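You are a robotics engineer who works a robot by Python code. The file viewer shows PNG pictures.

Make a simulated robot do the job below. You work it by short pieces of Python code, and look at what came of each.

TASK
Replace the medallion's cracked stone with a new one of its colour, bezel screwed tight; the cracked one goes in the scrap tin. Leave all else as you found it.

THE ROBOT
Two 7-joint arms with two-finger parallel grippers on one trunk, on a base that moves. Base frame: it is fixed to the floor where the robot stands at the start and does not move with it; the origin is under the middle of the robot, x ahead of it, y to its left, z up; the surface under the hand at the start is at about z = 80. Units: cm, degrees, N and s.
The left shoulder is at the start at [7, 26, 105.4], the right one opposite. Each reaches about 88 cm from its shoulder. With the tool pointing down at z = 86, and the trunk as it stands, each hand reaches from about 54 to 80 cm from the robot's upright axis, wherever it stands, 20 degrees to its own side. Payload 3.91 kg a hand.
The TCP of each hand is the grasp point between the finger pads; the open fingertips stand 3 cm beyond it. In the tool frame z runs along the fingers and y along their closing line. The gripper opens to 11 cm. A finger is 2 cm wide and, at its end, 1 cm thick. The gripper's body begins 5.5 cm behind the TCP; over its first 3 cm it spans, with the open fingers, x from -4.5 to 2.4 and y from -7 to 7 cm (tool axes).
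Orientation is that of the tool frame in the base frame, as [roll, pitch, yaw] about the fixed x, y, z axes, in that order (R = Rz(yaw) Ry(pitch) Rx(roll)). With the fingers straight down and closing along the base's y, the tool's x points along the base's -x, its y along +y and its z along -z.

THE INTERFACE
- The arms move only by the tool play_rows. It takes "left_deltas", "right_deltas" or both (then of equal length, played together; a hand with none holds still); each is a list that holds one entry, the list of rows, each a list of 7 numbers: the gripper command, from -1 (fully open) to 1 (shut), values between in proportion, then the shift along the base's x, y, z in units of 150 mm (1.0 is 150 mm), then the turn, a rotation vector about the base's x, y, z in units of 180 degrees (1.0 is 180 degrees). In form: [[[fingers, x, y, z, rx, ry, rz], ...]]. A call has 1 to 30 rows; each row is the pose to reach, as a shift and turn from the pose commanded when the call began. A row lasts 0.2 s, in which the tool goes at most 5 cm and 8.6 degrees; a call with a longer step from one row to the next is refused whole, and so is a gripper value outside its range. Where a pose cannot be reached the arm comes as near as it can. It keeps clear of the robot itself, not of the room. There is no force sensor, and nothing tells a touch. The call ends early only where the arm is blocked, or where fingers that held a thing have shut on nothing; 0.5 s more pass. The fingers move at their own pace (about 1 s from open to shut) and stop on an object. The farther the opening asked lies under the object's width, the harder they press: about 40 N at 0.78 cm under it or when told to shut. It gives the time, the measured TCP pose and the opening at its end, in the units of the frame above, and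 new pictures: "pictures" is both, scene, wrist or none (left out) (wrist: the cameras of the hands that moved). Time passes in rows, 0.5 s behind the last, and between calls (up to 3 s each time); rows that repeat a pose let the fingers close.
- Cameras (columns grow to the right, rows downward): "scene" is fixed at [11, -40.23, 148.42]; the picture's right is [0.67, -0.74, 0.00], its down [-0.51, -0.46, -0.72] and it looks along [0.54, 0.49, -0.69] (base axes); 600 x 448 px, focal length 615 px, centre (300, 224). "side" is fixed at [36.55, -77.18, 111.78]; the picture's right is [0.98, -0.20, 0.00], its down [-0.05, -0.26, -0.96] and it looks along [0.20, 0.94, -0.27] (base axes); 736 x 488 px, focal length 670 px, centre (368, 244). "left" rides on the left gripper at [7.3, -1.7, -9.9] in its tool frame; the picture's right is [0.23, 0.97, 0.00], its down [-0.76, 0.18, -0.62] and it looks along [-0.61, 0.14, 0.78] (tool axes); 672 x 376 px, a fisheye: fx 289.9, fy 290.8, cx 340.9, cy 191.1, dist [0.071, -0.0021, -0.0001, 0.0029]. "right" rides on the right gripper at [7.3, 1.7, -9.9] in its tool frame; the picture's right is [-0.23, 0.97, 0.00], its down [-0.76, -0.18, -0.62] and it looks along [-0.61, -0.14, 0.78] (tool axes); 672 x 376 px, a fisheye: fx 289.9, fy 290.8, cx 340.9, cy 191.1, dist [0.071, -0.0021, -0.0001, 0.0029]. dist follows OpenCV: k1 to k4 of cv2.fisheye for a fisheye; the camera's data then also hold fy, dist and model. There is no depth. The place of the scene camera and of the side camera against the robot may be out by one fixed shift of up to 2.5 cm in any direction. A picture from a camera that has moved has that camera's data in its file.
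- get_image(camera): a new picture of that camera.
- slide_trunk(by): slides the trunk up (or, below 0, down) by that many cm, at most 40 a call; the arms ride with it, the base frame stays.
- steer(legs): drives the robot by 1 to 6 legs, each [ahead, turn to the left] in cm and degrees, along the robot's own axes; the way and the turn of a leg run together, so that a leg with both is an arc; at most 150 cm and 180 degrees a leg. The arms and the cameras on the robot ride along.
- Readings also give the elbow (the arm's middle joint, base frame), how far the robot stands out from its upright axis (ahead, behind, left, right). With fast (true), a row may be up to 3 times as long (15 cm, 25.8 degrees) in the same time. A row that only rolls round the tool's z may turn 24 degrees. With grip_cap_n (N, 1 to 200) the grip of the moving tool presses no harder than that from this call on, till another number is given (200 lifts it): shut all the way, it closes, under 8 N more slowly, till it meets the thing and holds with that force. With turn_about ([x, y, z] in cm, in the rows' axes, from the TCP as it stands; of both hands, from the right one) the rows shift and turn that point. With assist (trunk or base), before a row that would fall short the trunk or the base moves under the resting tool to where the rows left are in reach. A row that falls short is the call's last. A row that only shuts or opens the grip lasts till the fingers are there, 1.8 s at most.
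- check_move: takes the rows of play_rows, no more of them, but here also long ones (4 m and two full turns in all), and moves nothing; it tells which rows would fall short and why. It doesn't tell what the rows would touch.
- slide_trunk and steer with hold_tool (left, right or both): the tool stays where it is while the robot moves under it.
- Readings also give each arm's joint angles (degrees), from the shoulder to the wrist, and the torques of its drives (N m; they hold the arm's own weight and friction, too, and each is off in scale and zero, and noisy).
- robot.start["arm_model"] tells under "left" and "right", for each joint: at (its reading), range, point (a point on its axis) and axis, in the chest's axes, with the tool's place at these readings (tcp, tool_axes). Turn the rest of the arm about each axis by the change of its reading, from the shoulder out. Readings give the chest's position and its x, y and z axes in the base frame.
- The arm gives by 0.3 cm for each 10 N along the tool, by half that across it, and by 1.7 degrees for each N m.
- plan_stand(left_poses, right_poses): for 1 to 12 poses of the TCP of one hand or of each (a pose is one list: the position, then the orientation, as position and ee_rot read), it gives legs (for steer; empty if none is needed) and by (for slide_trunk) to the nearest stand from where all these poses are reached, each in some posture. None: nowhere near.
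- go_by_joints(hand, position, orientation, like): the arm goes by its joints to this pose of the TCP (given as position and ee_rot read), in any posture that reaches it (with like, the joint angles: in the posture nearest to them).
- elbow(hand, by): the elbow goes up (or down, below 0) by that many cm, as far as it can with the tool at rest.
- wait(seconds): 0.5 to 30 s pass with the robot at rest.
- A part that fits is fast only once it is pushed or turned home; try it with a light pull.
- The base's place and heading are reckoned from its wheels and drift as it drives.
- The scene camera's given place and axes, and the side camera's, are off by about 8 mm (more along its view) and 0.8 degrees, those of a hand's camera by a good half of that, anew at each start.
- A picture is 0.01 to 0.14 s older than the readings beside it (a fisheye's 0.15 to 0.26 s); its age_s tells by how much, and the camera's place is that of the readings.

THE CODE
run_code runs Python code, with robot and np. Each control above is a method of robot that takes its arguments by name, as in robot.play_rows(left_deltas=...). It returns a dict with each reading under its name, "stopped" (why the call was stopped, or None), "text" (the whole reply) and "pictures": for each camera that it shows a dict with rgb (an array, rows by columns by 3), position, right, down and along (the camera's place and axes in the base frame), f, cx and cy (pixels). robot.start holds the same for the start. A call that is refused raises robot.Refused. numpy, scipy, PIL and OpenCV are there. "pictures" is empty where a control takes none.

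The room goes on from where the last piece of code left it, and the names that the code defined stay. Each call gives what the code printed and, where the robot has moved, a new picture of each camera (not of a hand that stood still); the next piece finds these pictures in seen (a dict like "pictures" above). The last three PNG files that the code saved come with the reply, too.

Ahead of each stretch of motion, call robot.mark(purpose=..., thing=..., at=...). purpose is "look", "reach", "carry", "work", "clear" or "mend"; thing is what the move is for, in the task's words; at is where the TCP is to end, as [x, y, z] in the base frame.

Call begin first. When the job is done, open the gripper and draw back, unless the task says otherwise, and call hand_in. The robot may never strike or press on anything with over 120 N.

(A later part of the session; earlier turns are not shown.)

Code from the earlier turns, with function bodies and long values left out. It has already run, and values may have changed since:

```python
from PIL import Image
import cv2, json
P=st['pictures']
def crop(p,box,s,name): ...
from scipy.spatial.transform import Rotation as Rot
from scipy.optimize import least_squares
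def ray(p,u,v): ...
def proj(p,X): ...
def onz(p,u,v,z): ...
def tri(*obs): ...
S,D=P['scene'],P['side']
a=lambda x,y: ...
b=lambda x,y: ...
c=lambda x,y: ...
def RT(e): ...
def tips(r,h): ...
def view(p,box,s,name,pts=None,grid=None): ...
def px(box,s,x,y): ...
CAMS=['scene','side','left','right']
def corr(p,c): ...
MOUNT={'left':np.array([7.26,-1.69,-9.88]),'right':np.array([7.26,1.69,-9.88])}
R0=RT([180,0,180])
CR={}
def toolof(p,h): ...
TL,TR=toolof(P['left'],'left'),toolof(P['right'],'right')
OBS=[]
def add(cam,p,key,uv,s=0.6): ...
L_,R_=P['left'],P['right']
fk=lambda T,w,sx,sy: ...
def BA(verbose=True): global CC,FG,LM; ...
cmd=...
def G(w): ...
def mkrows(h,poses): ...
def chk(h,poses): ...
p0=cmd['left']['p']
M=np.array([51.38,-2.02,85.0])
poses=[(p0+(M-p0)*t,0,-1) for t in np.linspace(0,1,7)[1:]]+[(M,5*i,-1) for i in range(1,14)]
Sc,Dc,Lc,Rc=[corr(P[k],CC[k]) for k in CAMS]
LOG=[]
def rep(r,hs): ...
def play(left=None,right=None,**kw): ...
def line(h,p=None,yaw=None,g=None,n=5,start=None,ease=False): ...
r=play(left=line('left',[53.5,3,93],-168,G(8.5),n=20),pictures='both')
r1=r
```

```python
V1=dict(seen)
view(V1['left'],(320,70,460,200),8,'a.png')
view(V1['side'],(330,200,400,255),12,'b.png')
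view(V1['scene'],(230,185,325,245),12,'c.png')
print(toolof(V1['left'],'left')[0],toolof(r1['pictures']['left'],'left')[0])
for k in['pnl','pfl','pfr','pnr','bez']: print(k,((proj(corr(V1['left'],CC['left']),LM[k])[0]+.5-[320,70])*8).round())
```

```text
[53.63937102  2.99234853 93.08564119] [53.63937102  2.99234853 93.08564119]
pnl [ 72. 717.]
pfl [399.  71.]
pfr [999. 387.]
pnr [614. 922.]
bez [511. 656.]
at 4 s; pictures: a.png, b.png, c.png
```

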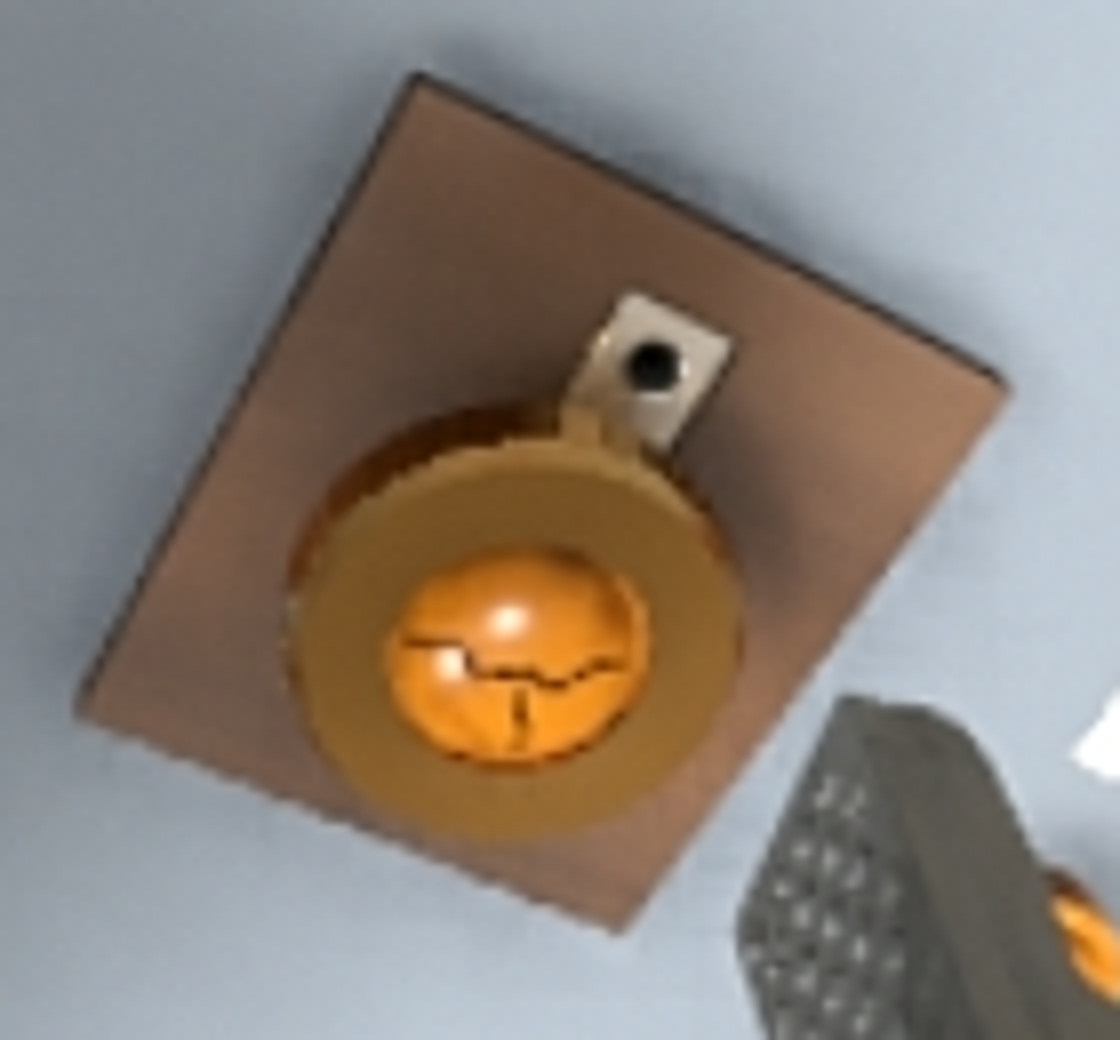

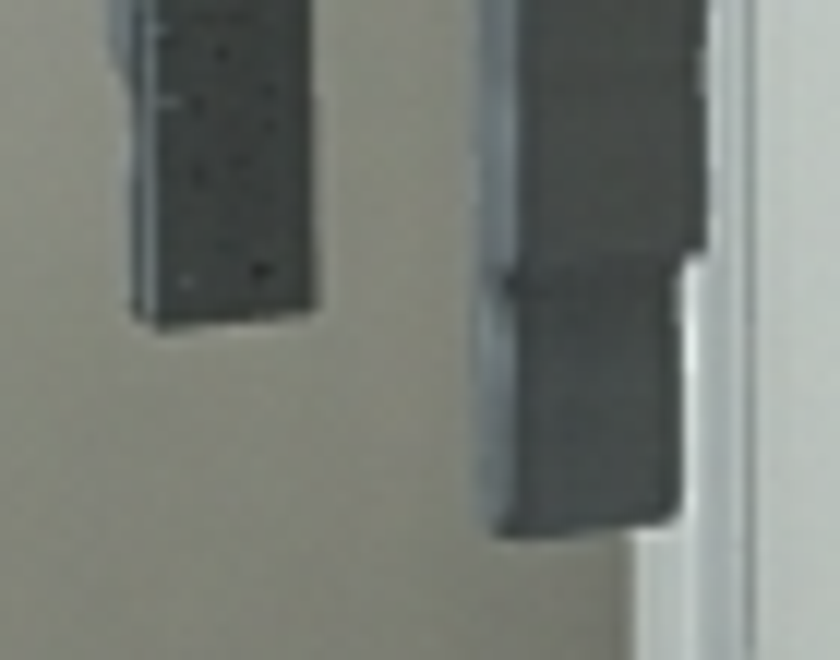

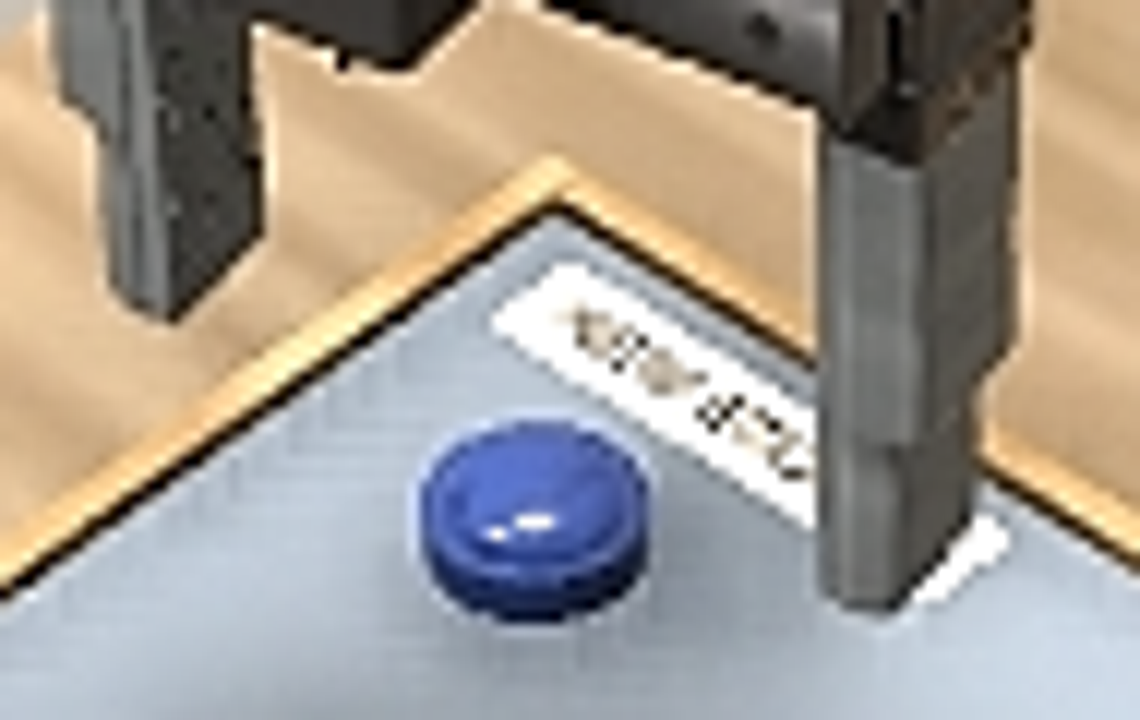

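```python
def Rz(y): return Rot.from_euler('z',y,degrees=True).as_matrix()
def fixpic(p,h,pos=None,yaw=None):
    pos=cmd[h]['p'] if pos is None else np.array(pos);yaw=cmd[h]['yaw'] if yaw is None else yaw
    R=Rz(yaw)@R0;q=dict(p);q['position']=pos+R@MOUNT[h];q['right'],q['down'],q['along']=(R@CR[h]).T
    return q,(pos.copy(),R)
L1,T1=fixpic(V1['left'],'left')
for k,x,y in[('pnl',73,712),('pfl',417,80),('pfr',1015,393),('pnr',624,937),('bez',516,650)]: add('left',L1,k,px((320,70),8,x,y),.7)
add('left',L1,'tab',px((320,70),8,655,366));add('side',D,'tab',px((315,285),12,738,291));add('scene',S,'tab',c(497,226)[1:])
add('side',D,fk(T1,8.55,-1,-1),px((330,200),12,157,330));add('side',D,fk(T1,8.55,1,-1),px((330,200),12,319,314))
add('scene',S,fk(T1,8.55,-1,-1),px((230,185),12,172,328));add('scene',S,fk(T1,8.55,1,-1),px((230,185),12,266,236))
BA()
B=LM['bez']
r=play(left=line('left',[B[0],B[1],87.5],-345,G(6.5),n=21),pictures='both')
V2=r['pictures'];L2,T2=fixpic(V2['left'],'left')
```

```text
{'scene': array([ 0.9 ,  0.89, -1.18, -0.27, -0.53, -0.25]), 'side': array([ 1.43,  0.03, -1.49, -0.17, -0.27,  0.31]), 'left': array([ 0.24, -0.38,  0.37, -0.03, -0.05,  0.03]), 'right': array([ 0.08,  0.25,  0.92, -0.1 , -0.11, -0.21])} [0.957 2.985 0.108]
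amber [49.6  -9.95 81.97] [0.08 0.13 0.12]
bez [51.35 -2.   82.77] [0.05 0.06 0.09]
blue [58.13  7.92 81.96] [0.07 0.09 0.11]
pfl [55.7   1.34 81.62] [0.05 0.05 0.1 ]
pfr [55.69 -5.47 81.68] [0.05 0.06 0.09]
pnl [48.12  1.37 81.56] [0.06 0.06 0.1 ]
pnr [48.15 -5.47 81.63] [0.07 0.07 0.09]
red [47.27  7.92 81.91] [0.09 0.17 0.15]
tab [54.23 -2.09 81.63] [0.05 0.05 0.09]
tfl [63.53 12.97 81.44] [0.09 0.1  0.13]
tfr [ 63.79 -16.95  81.6 ] [0.09 0.13 0.11]
tnl [41.72 12.65 81.53] [0.09 0.2  0.16]
tnr [ 42.05 -16.99  81.45] [0.11 0.12 0.14]
tnrb [ 42.06 -17.03  80.07] [0.11 0.12 0.14]
rms 0.318270041741899
left t 9.3 cmd [51.35 -2.   87.5 ] -345.0 | pos [51.34, -1.99, 87.49] rot [179.8, 0.2, -165.0] w 6.41 
   q [125.9, -10.8, -131.3, 89.5, -41.4, 35.5, -152.2] tq [14.32, 4.31, 4.66, -4.51, -0.02, 0.12, 0.14] chest 105.38 stopped None
at 9 s; pictures: scene, left, side
```

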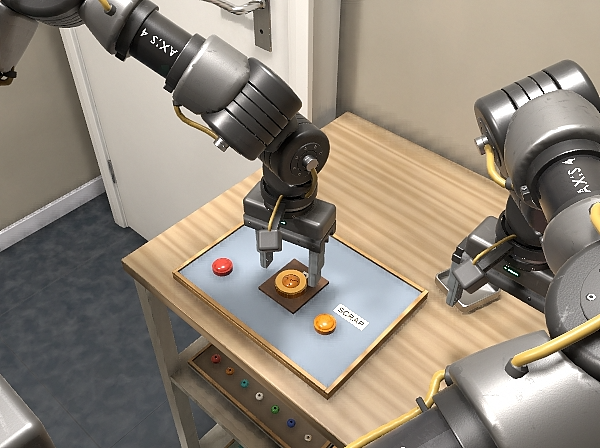

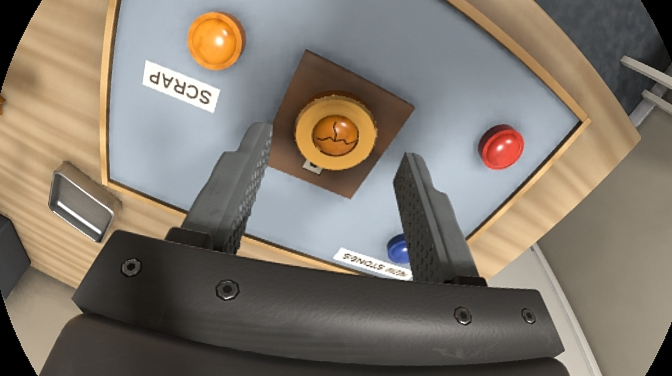

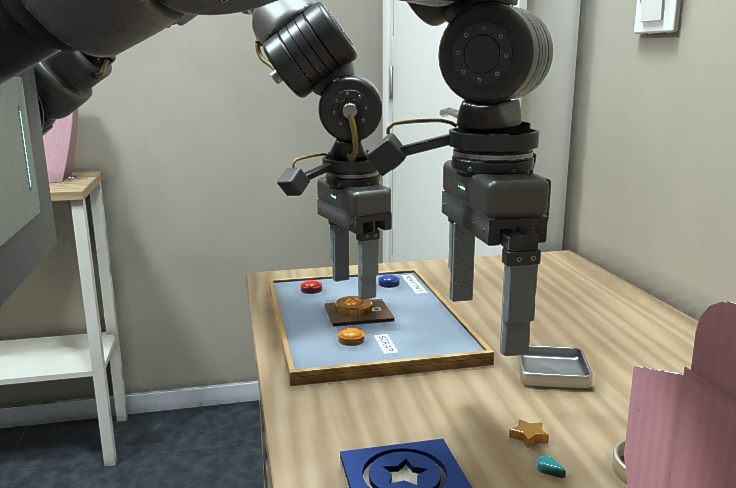

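```python
view(L2,(255,40,425,205),6,'a.png')
view(L2,(135,0,255,120),8,'b.png')
view(V2['side'],(315,260,410,355),11,'c.png')
for k in['pnl','pfl','pfr','pnr','bez']: print(k,((proj(corr(L2,CC['left']),LM[k])[0]+.5-[255,40])*6).round())
```

```text
Traceback (most recent call last):
  File "code10", line 4, in <module>
    view(V2['side'],(315,260,410,355),11,'c.png')
         ~~^^^^^^^^
KeyError: 'side'
at 9 s; pictures: a.png, b.png
```

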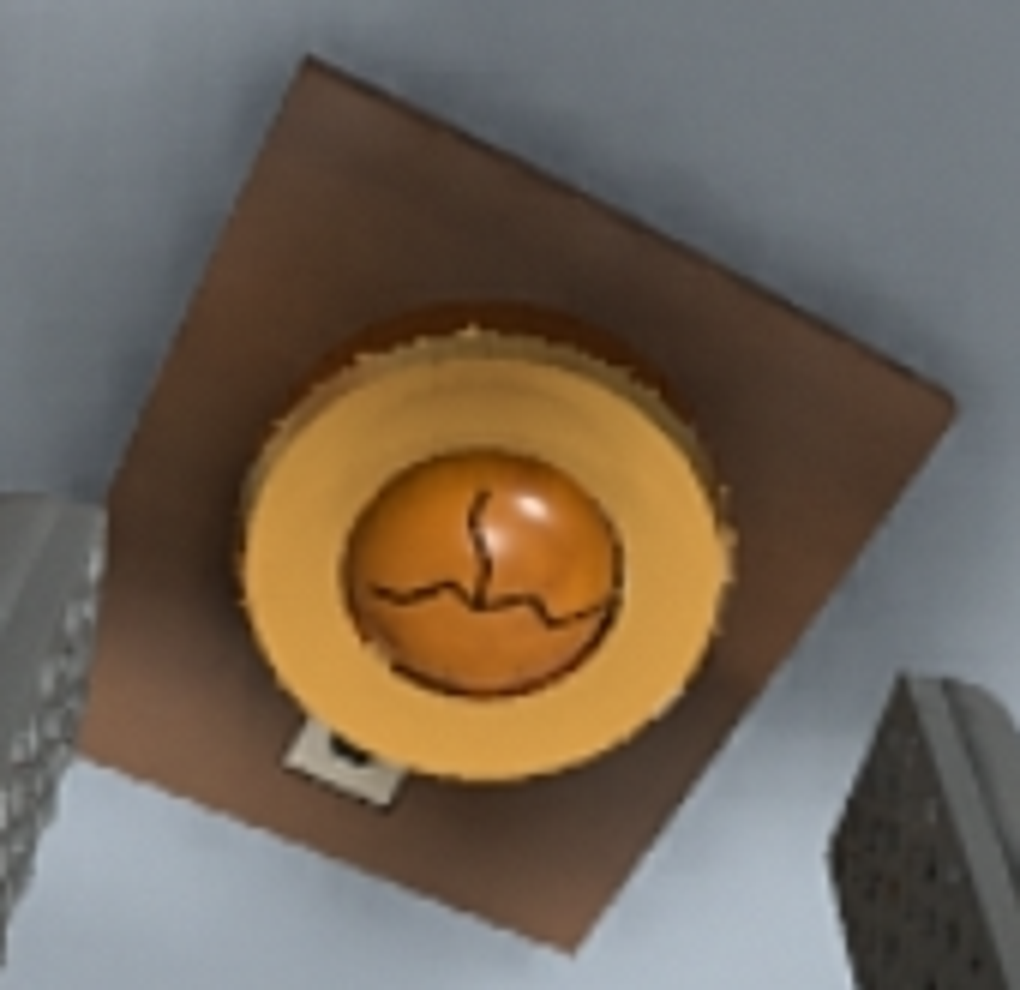

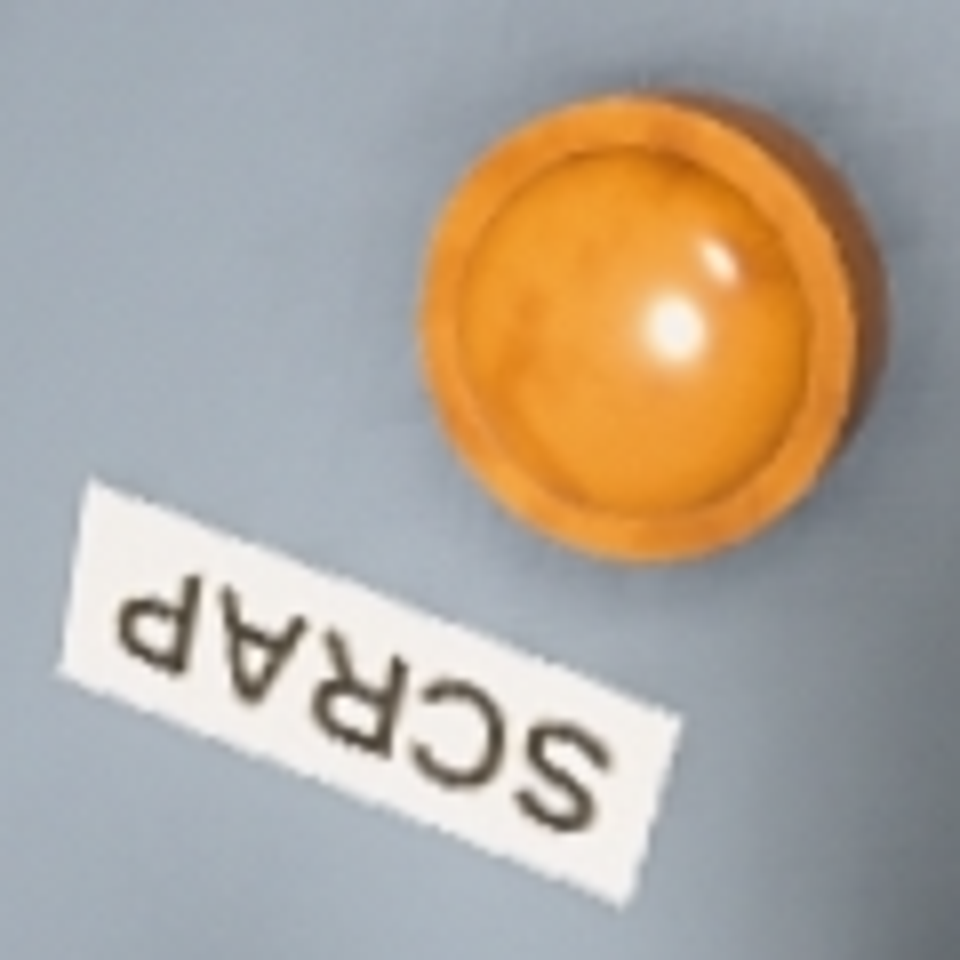

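```python
V2=dict(seen)
for k,x,y in[('pnr',306,61),('pnl',961,408),('pfl',575,957),('bez',485,575)]: add('left',L2,k,px((255,40),6,x,y),.6)
add('left',L2,'amber',px((135,0),8,636,332))
for k,(x,y),(x2,y2),(x3,y3) in[('s1',(90,477),(1008,729),(825,828)),('s2',(55,672),(1075,658),(997,808)),('s3',(683,719),(745,543),(706,602)),('s4',(628,910),(817,476),(866,588))]:
    add('left',L2,k,px((135,0),8,x,y));add('scene',S,k,c(x2,y2)[1:],1);add('side',D,k,px((315,285),12,x3,y3),1)
add('right',R_,'s2',px((400,0),4,524,22));add('right',R_,'s4',px((400,0),4,735,20))
BA()
B=LM['bez']
def circ(c,r,n=24): return np.array([[c[0]+r*np.cos(t),c[1]+r*np.sin(t),c[2]] for t in np.linspace(0,2*np.pi,n,endpoint=False)])
A_=LM['amber']
pts=np.r_[circ(B,2.25),circ(B,1.3),circ(B-[0,0,.9],2.25),circ(A_,1.5),circ(A_-[0,0,.7],1.5)]
view(corr(L2,CC['left']),(180,5,425,205),5,'a.png',pts)
view(corr(L1,CC['left']),(320,70,460,200),7,'b.png',pts)
tp=np.array([T2[0]+T2[1]@np.array([x,y,3]) for x in(-1,1) for y in(-3.25,3.25,-4.25,4.25)])
view(corr(V2['side'],CC['side']),(315,260,410,355),11,'c.png',np.r_[pts,tp])
```

```text
{'scene': array([ 0.75,  0.83, -1.35, -0.34, -0.43, -0.24]), 'side': array([ 1.31, -0.14, -1.78, -0.29, -0.19,  0.36]), 'left': array([ 0.25, -0.38,  0.39, -0.09, -0.02,  0.06]), 'right': array([ 0.11,  0.25,  0.95, -0.09, -0.19, -0.31])} [0.957 2.985 0.097]
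amber [ 49.54 -10.01  81.96] [0.04 0.04 0.09]
bez [51.3  -2.08 82.71] [0.03 0.03 0.08]
blue [58.15  7.93 81.89] [0.07 0.09 0.1 ]
pfl [55.68  1.31 81.58] [0.04 0.04 0.08]
pfr [55.67 -5.51 81.65] [0.05 0.05 0.08]
pnl [48.09  1.31 81.52] [0.03 0.04 0.09]
pnr [48.1  -5.5  81.61] [0.04 0.04 0.09]
red [47.24  7.91 81.87] [0.09 0.17 0.14]
s1 [ 52.37 -14.13  81.12] [0.06 0.06 0.1 ]
s2 [ 53.97 -14.11  81.21] [0.05 0.05 0.09]
s3 [52.32 -9.09 81.21] [0.06 0.05 0.12]
s4 [53.97 -9.07 81.23] [0.05 0.04 0.1 ]
tab [54.2  -2.13 81.6 ] [0.04 0.05 0.09]
tfl [63.58 12.98 81.36] [0.08 0.1  0.12]
tfr [ 63.82 -16.98  81.55] [0.08 0.12 0.11]
tnl [41.68 12.65 81.49] [0.09 0.19 0.16]
tnr [ 41.97 -17.05  81.45] [0.08 0.11 0.13]
tnrb [ 41.98 -17.09  80.07] [0.08 0.11 0.13]
rms 0.34705223581025296
at 9 s; pictures: a.png, b.png, c.png
```

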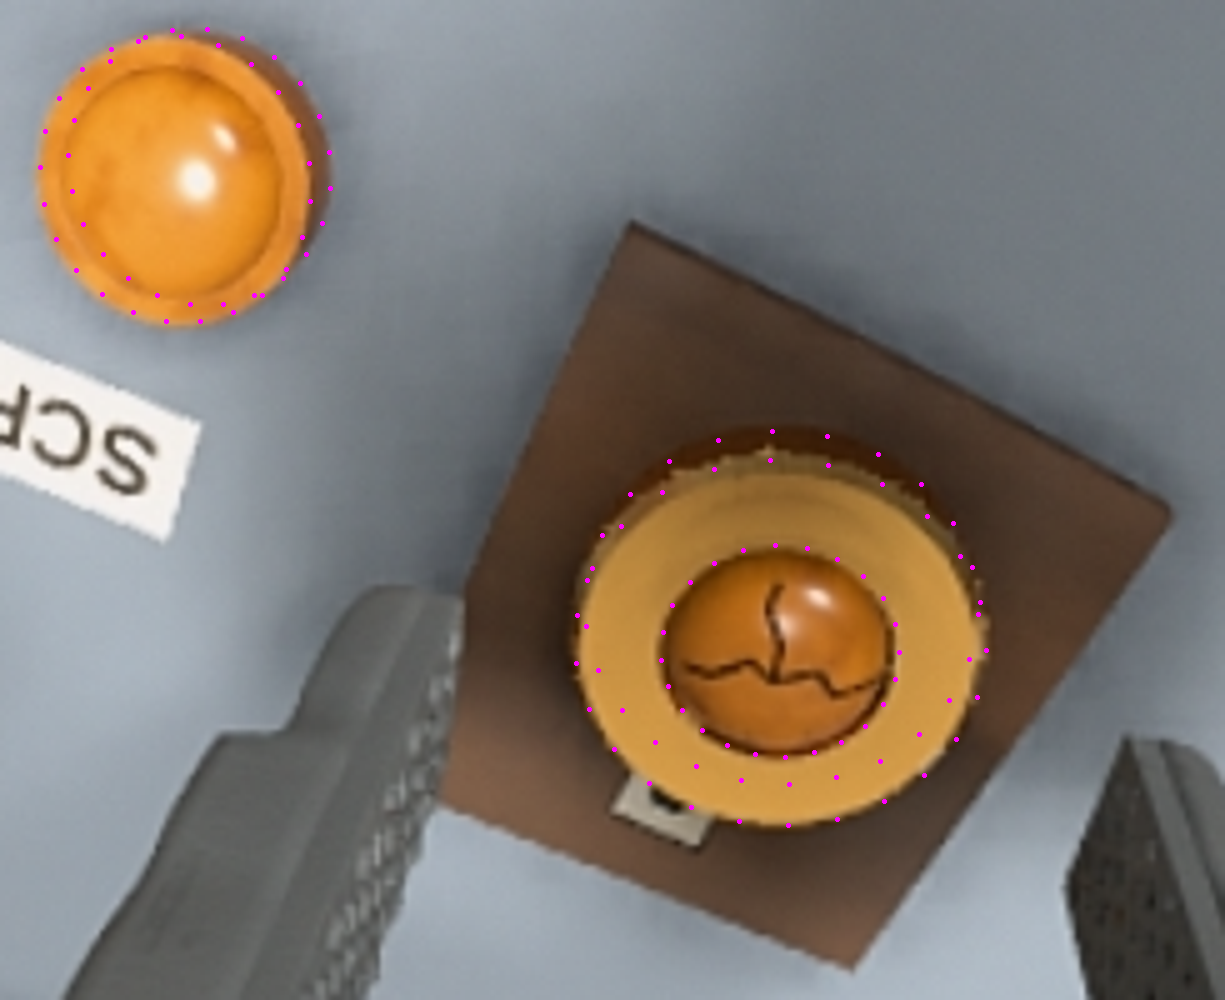

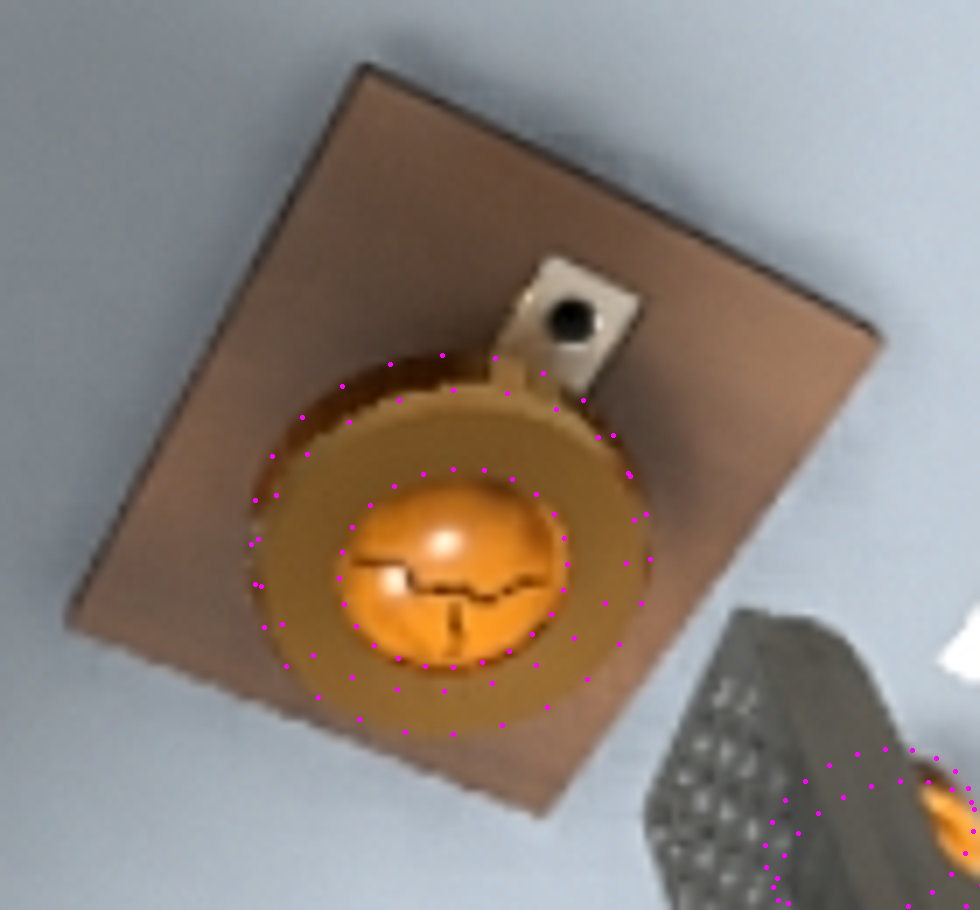

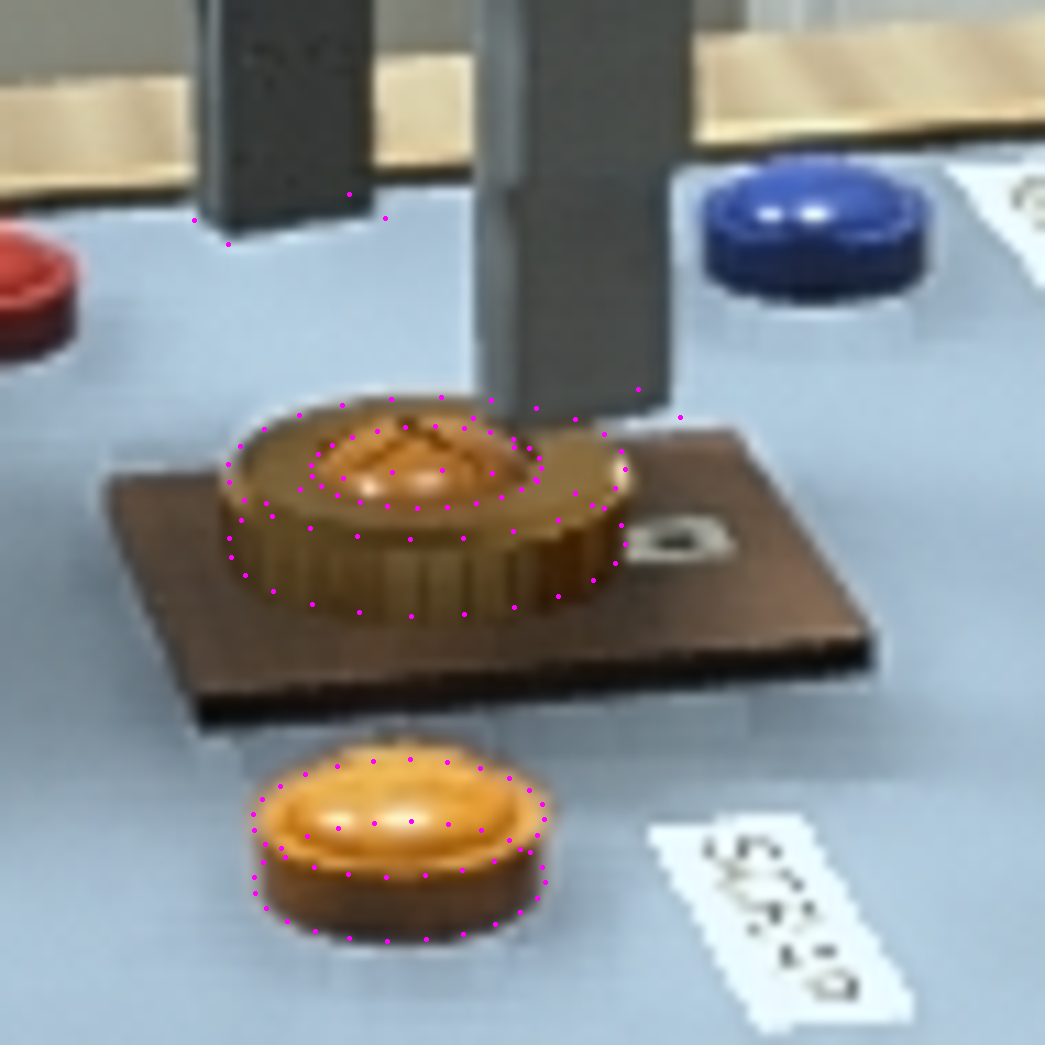

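```python
MX,MY=51.30,-2.08;ZG=84.9
robot.mark(purpose='reach',thing='bezel',at=[MX,MY,ZG])
ps=line('left',[MX,MY,ZG],-350,G(5.8),n=5,ease=True)
ps+=[(ps[-1][0],-350,1.)]*2
r=play(left=ps,pictures='wrist');Vg=r['pictures']['left']
if 4.1<r['left_width']<4.8:
    robot.mark(purpose='work',thing='bezel',at=[MX,MY,ZG])
    r=play(left=line('left',None,-330,n=3))
view(Vg,(220,20,460,220),4,'a.png')
```

```text
left t 11.8 cmd [51.3  -2.08 84.9 ] -350.0 | pos [51.22, -2.11, 84.86] rot [179.9, 0.1, -169.9] w 4.41 
   q [123.4, -11.7, -133.0, 89.8, -39.6, 32.7, -156.2] tq [14.44, 4.68, 5.01, -4.62, 0.06, 0.1, 0.09] chest 105.38 stopped None
left t 12.9 cmd [51.3  -2.08 84.9 ] -330.0 | pos [51.25, -2.08, 84.9] rot [179.8, -0.1, -150.0] w 4.41 
   q [119.7, -9.3, -126.3, 88.2, -49.3, 30.6, -141.0] tq [14.48, 3.39, 5.44, -4.09, -0.03, 0.02, 0.1] chest 105.38 stopped None
at 13 s; pictures: scene, left, side, a.png
```

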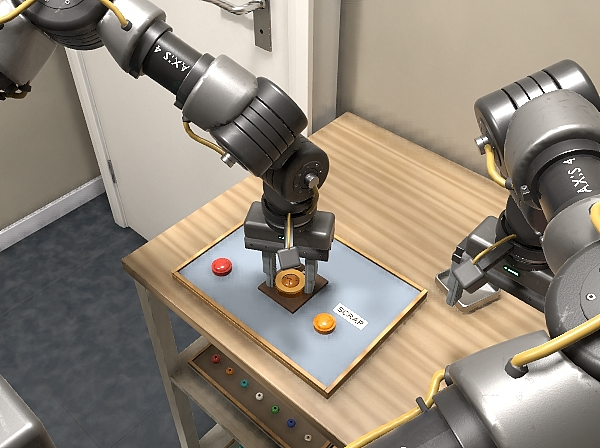

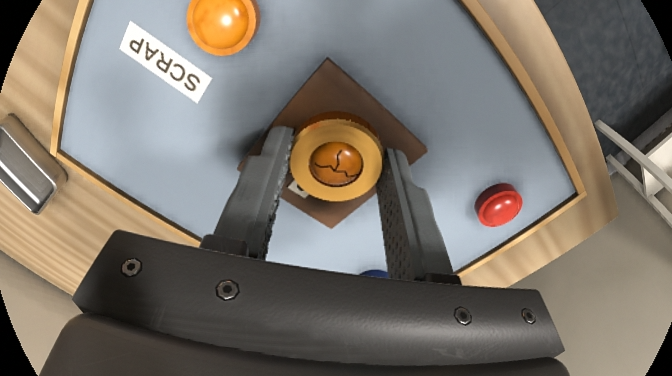

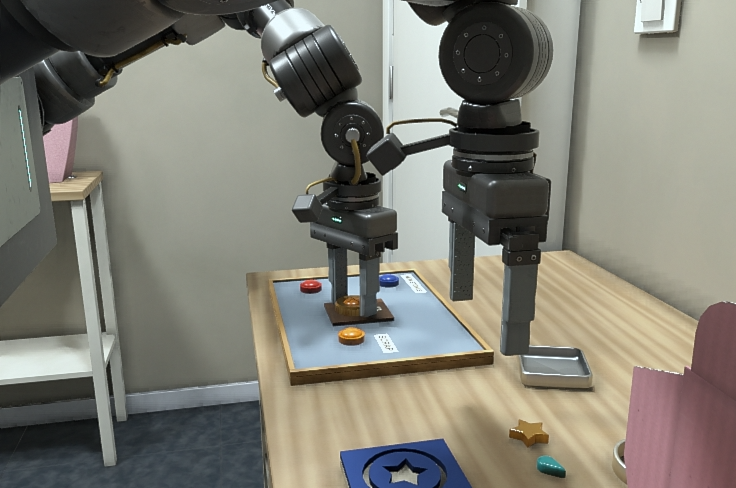

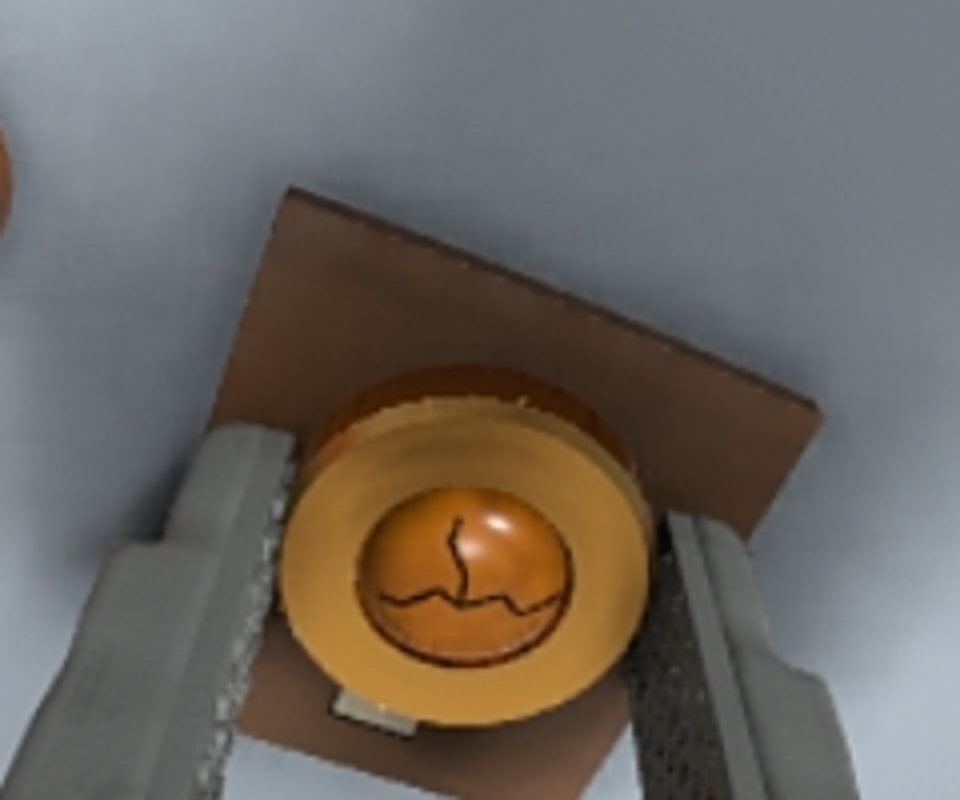

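```python
V3=dict(seen)
def gray(p): return cv2.cvtColor(np.asarray(p['rgb']).astype(np.uint8),cv2.COLOR_RGB2GRAY).astype(np.float32)
def shift(p0,p1,uv,h=9):
    u,v=int(round(uv[0])),int(round(uv[1]));A=gray(p0)[v-h:v+h+1,u-h:u+h+1];m=8
    Bm=gray(p1)[v-h-m:v+h+m+1,u-h-m:u+h+m+1]
    res=cv2.matchTemplate(Bm,A,cv2.TM_CCOEFF_NORMED);_,mx,_,loc=cv2.minMaxLoc(res)
    W=np.array([[1,0,loc[0]],[0,1,loc[1]]],np.float32)
    try: mx,W=cv2.findTransformECC(A,Bm,W,cv2.MOTION_TRANSLATION,(3,50,1e-5),None,3)
    except Exception as e: pass
    return np.array([W[0,2]-m,W[1,2]-m]),mx
def traymove(p1,keys=('tnl','tfr','tnr','red','s1','s2','tfl','blue'),verbose=False):
    Sc=corr(S,CC['scene']);A=[];bb=[]
    for k in keys:
        uv=proj(Sc,LM[k])[0];d,q=shift(S,p1,uv)
        if q<.93: continue
        dx=onz(Sc,*(uv+d),LM[k][2])-onz(Sc,*uv,LM[k][2]);rr=LM[k]-LM['bez']
        if verbose: print(k,d.round(2),round(q,3),dx.round(3))
        A+=[[1,0,-rr[1]],[0,1,rr[0]]];bb+=[dx[0],dx[1]]
    x=np.linalg.lstsq(np.array(A),np.array(bb),rcond=None)[0]
    print('tray shift',x[:2].round(3),'turn',np.degrees(x[2]).round(2),'n',len(bb)//2);return x
traymove(V2['scene']);traymove(V3['scene'],verbose=True)
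print(shift(S,V3['scene'],(122,260)))
L3,T3=fixpic(V3['left'],'left')
view(corr(L3,CC['left']),(220,20,460,240),4,'a.png',np.r_[circ(LM['bez'],1.3),[LM[k] for k in['pnl','pfl','pfr','pnr']]])
```

```text
tray shift [-0.003 -0.001] turn 0.01 n 6
tfr [-0.72 -0.82] 0.991 [0.057 0.16  0.   ]
tnr [-0.13 -0.53] 0.992 [0.045 0.06  0.   ]
red [-0.78 -0.06] 0.987 [-0.07   0.093  0.   ]
s1 [-0.69 -0.42] 0.959 [-0.008  0.112  0.   ]
tray shift [-0.029  0.106] turn 0.25 n 4
(array([ 0.26458836, -0.7066765 ], dtype=float32), 0.967798747998404)
at 13 s; pictures: a.png
```

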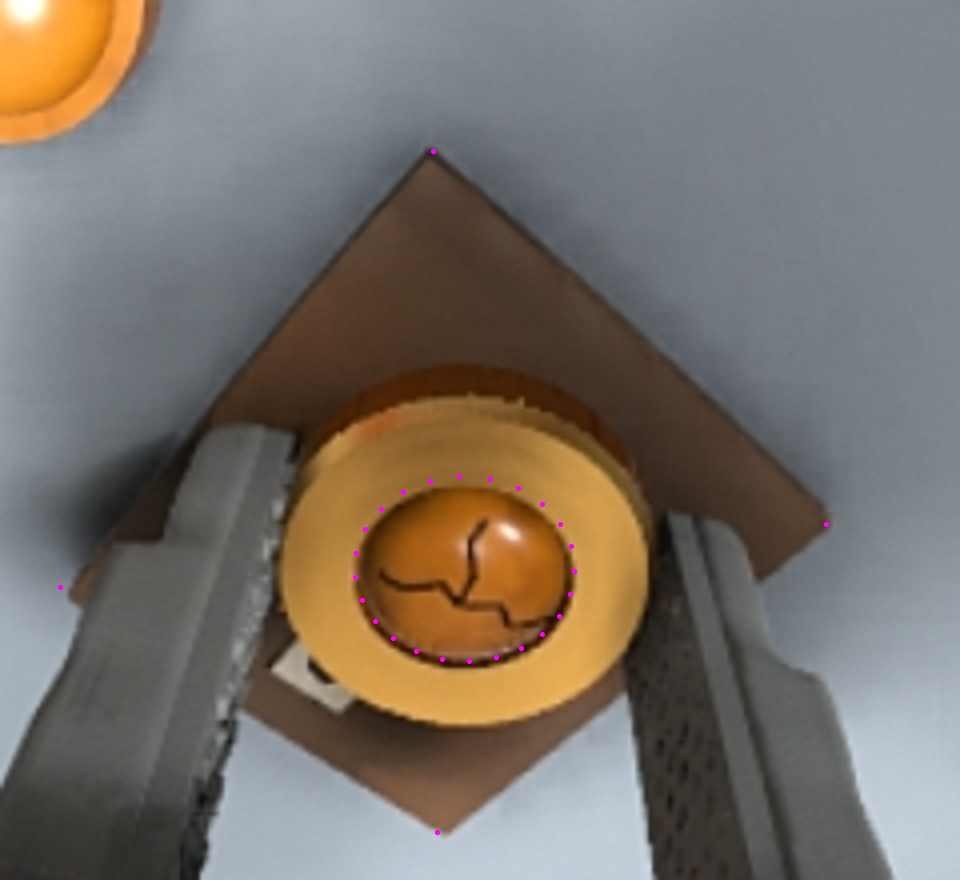

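```python
for nm,uv in[('table nl',(122,260)),('table fl',(348,112)),('door foot',(125,227)),('beads',(230,370)),('beads2',(275,410)),('shelf',(188,361)),('hinge',(110,170)),('tin',(438,277))]:
    print(nm,shift(S,V2['scene'],uv),shift(V2['scene'],V3['scene'],uv))
for nm,uv in[('table nl',(247,272)),('table fl',(570,252)),('switch',(640,30)),('side table',(100,175)),('star',(528,432)),('tin',(590,380)),('tray',(291,378)),('tray2',(492,355)),('red',(311,286))]:
    print(nm,shift(V2['side'],V3['side'],uv))
d1=np.abs(gray(V2['scene'])-gray(V3['scene']));d2=np.abs(gray(V2['side'])-gray(V3['side']))
Image.fromarray(np.clip(d1*4,0,255).astype(np.uint8)).resize((1200,896)).save('a.png');Image.fromarray(np.clip(d2*4,0,255).astype(np.uint8)).resize((1104,732)).save('b.png')
```

```text
table nl (array([ 0.27888012, -0.37424564], dtype=float32), 0.9902278862283631) (array([-0.02615595, -0.30017376], dtype=float32), 0.984398176769893)
table fl (array([0.07257557, 0.12206745], dtype=float32), 0.9912840815602171) (array([0.03381729, 0.03851318], dtype=float32), 0.9994515790951713)
door foot (array([-0.03071308, -0.00404072], dtype=float32), 0.9991687916171195) (array([-0.00689602, -0.0057168 ], dtype=float32), 0.9990556265030046)
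beads (array([0.5563936, 0.7210951], dtype=float32), 0.7810568575003961) (array([0.06650543, 0.18760204], dtype=float32), 0.973654369894983)
beads2 (array([-0.01231289,  0.00135326], dtype=float32), 0.9968589486815254) (array([0.0286026 , 0.01400185], dtype=float32), 0.9979139118620655)
shelf (array([0.08784866, 0.47888756], dtype=float32), 0.7124740978515979) (array([0.14754009, 0.15961933], dtype=float32), 0.9931328699217723)
hinge (array([0.06978893, 0.07117367], dtype=float32), 0.9958501354969743) (array([0.04046917, 0.03962135], dtype=float32), 0.9958180121577781)
tin (array([ 0.07337379, -0.06158304], dtype=float32), 0.9947927835981066) (array([ 0.05807877, -0.05995178], dtype=float32), 0.9970569737936344)
table nl (array([ 237.47829, -368.1955 ], dtype=float32), 0.26497751474380493)
table fl (array([0.15445137, 0.03000927], dtype=float32), 0.99916983050281)
switch (array([0.01621151, 0.04613972], dtype=float32), 0.9987258388188376)
side table (array([0.05199242, 0.06259441], dtype=float32), 0.9980218845612858)
star (array([0.06551552, 0.11596107], dtype=float32), 0.9938196409276716)
tin (array([-0.01498652, -0.0182085 ], dtype=float32), 0.9995826370769209)
tray (array([ 0.37568188, -0.37294197], dtype=float32), 0.9959935254767897)
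tray2 (array([-0.22885847, -0.65782785], dtype=float32), 0.9929736065684778)
red (array([-0.68234396,  0.00259876], dtype=float32), 0.9708141871945891)
at 13 s; pictures: a.png, b.png
```

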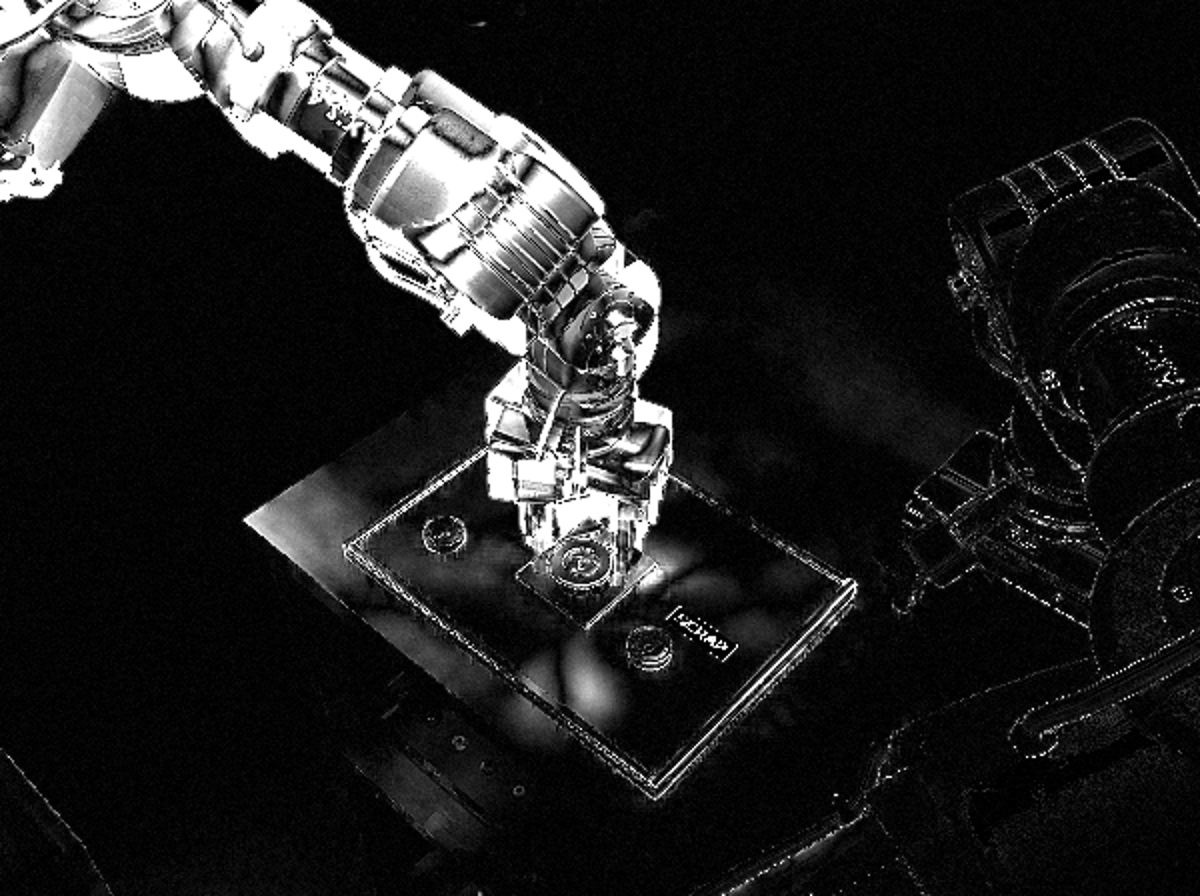

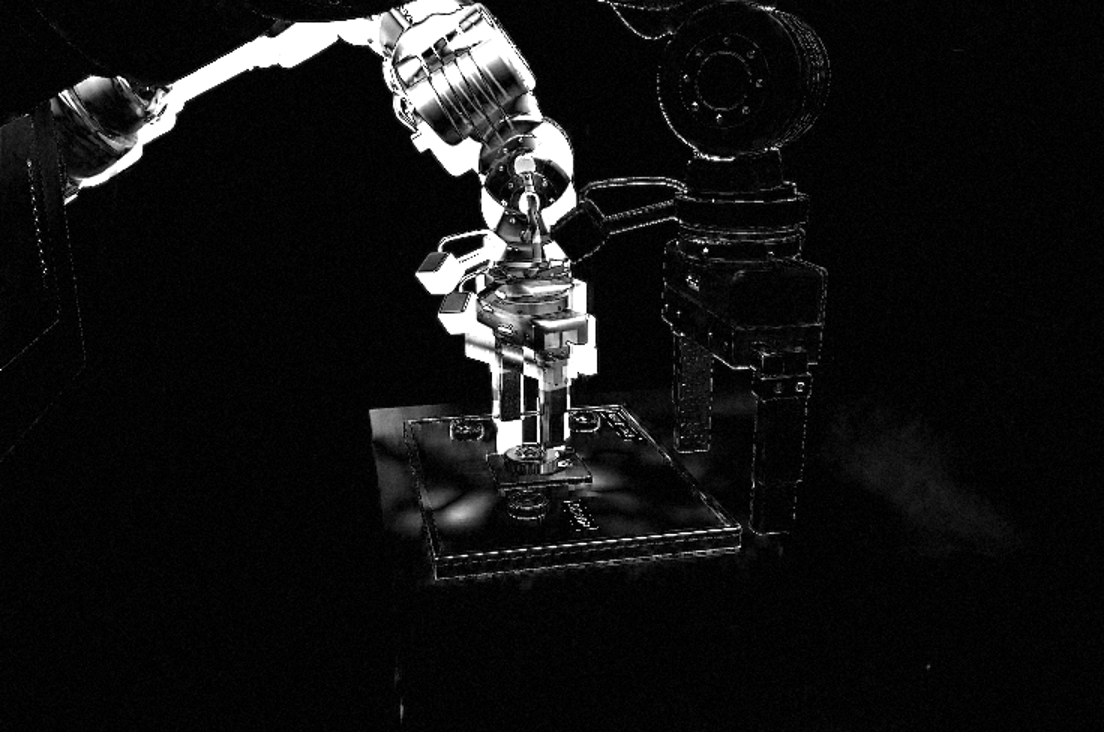

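```python
robot.mark(purpose='work',thing='bezel',at=[MX,MY,ZG+.08])
try:
    r=play(left=line('left',[MX,MY,ZG+.08],-170,n=10))
except robot.Refused as e:
    print(e); r=play(left=line('left',[MX,MY,ZG+.08],-170,n=19))
def grab(*ns): return {n:robot.get_image(camera=n)['pictures'][n] for n in ns}
V4=grab('scene','side','left')
traymove(V4['scene'],verbose=True)
L4,T4=fixpic(V4['left'],'left')
view(corr(L4,CC['left']),(220,20,460,240),4,'a.png',np.r_[circ(LM['bez'],1.3),[LM[k] for k in['pnl','pfl','pfr','pnr']]])
view(corr(V4['side'],CC['side']),(315,260,410,355),11,'c.png',pts)
```

```text
left t 15.3 cmd [51.3  -2.08 84.98] -170.0 | pos [51.33, -1.99, 84.95] rot [-180.0, 0.1, 10.0] w 4.41 
   q [109.8, -5.1, -109.4, 84.1, -71.0, 21.9, 9.3] tq [15.14, 1.81, 7.65, -3.7, 0.02, -0.31, 0.11] chest 105.39 stopped None
tfr [-0.71 -0.83] 0.991 [0.06  0.161 0.   ]
tnr [-0.12 -0.57] 0.992 [0.05  0.062 0.   ]
red [-0.76  0.04] 0.982 [-0.081  0.076  0.   ]
s1 [-0.68 -0.43] 0.964 [-0.007  0.111  0.   ]
s2 [-0.49 -0.65] 0.958 [0.042 0.116 0.   ]
tray shift [-0.031  0.102] turn 0.29 n 5
at 15 s; pictures: scene, left, side, a.png, c.png
```

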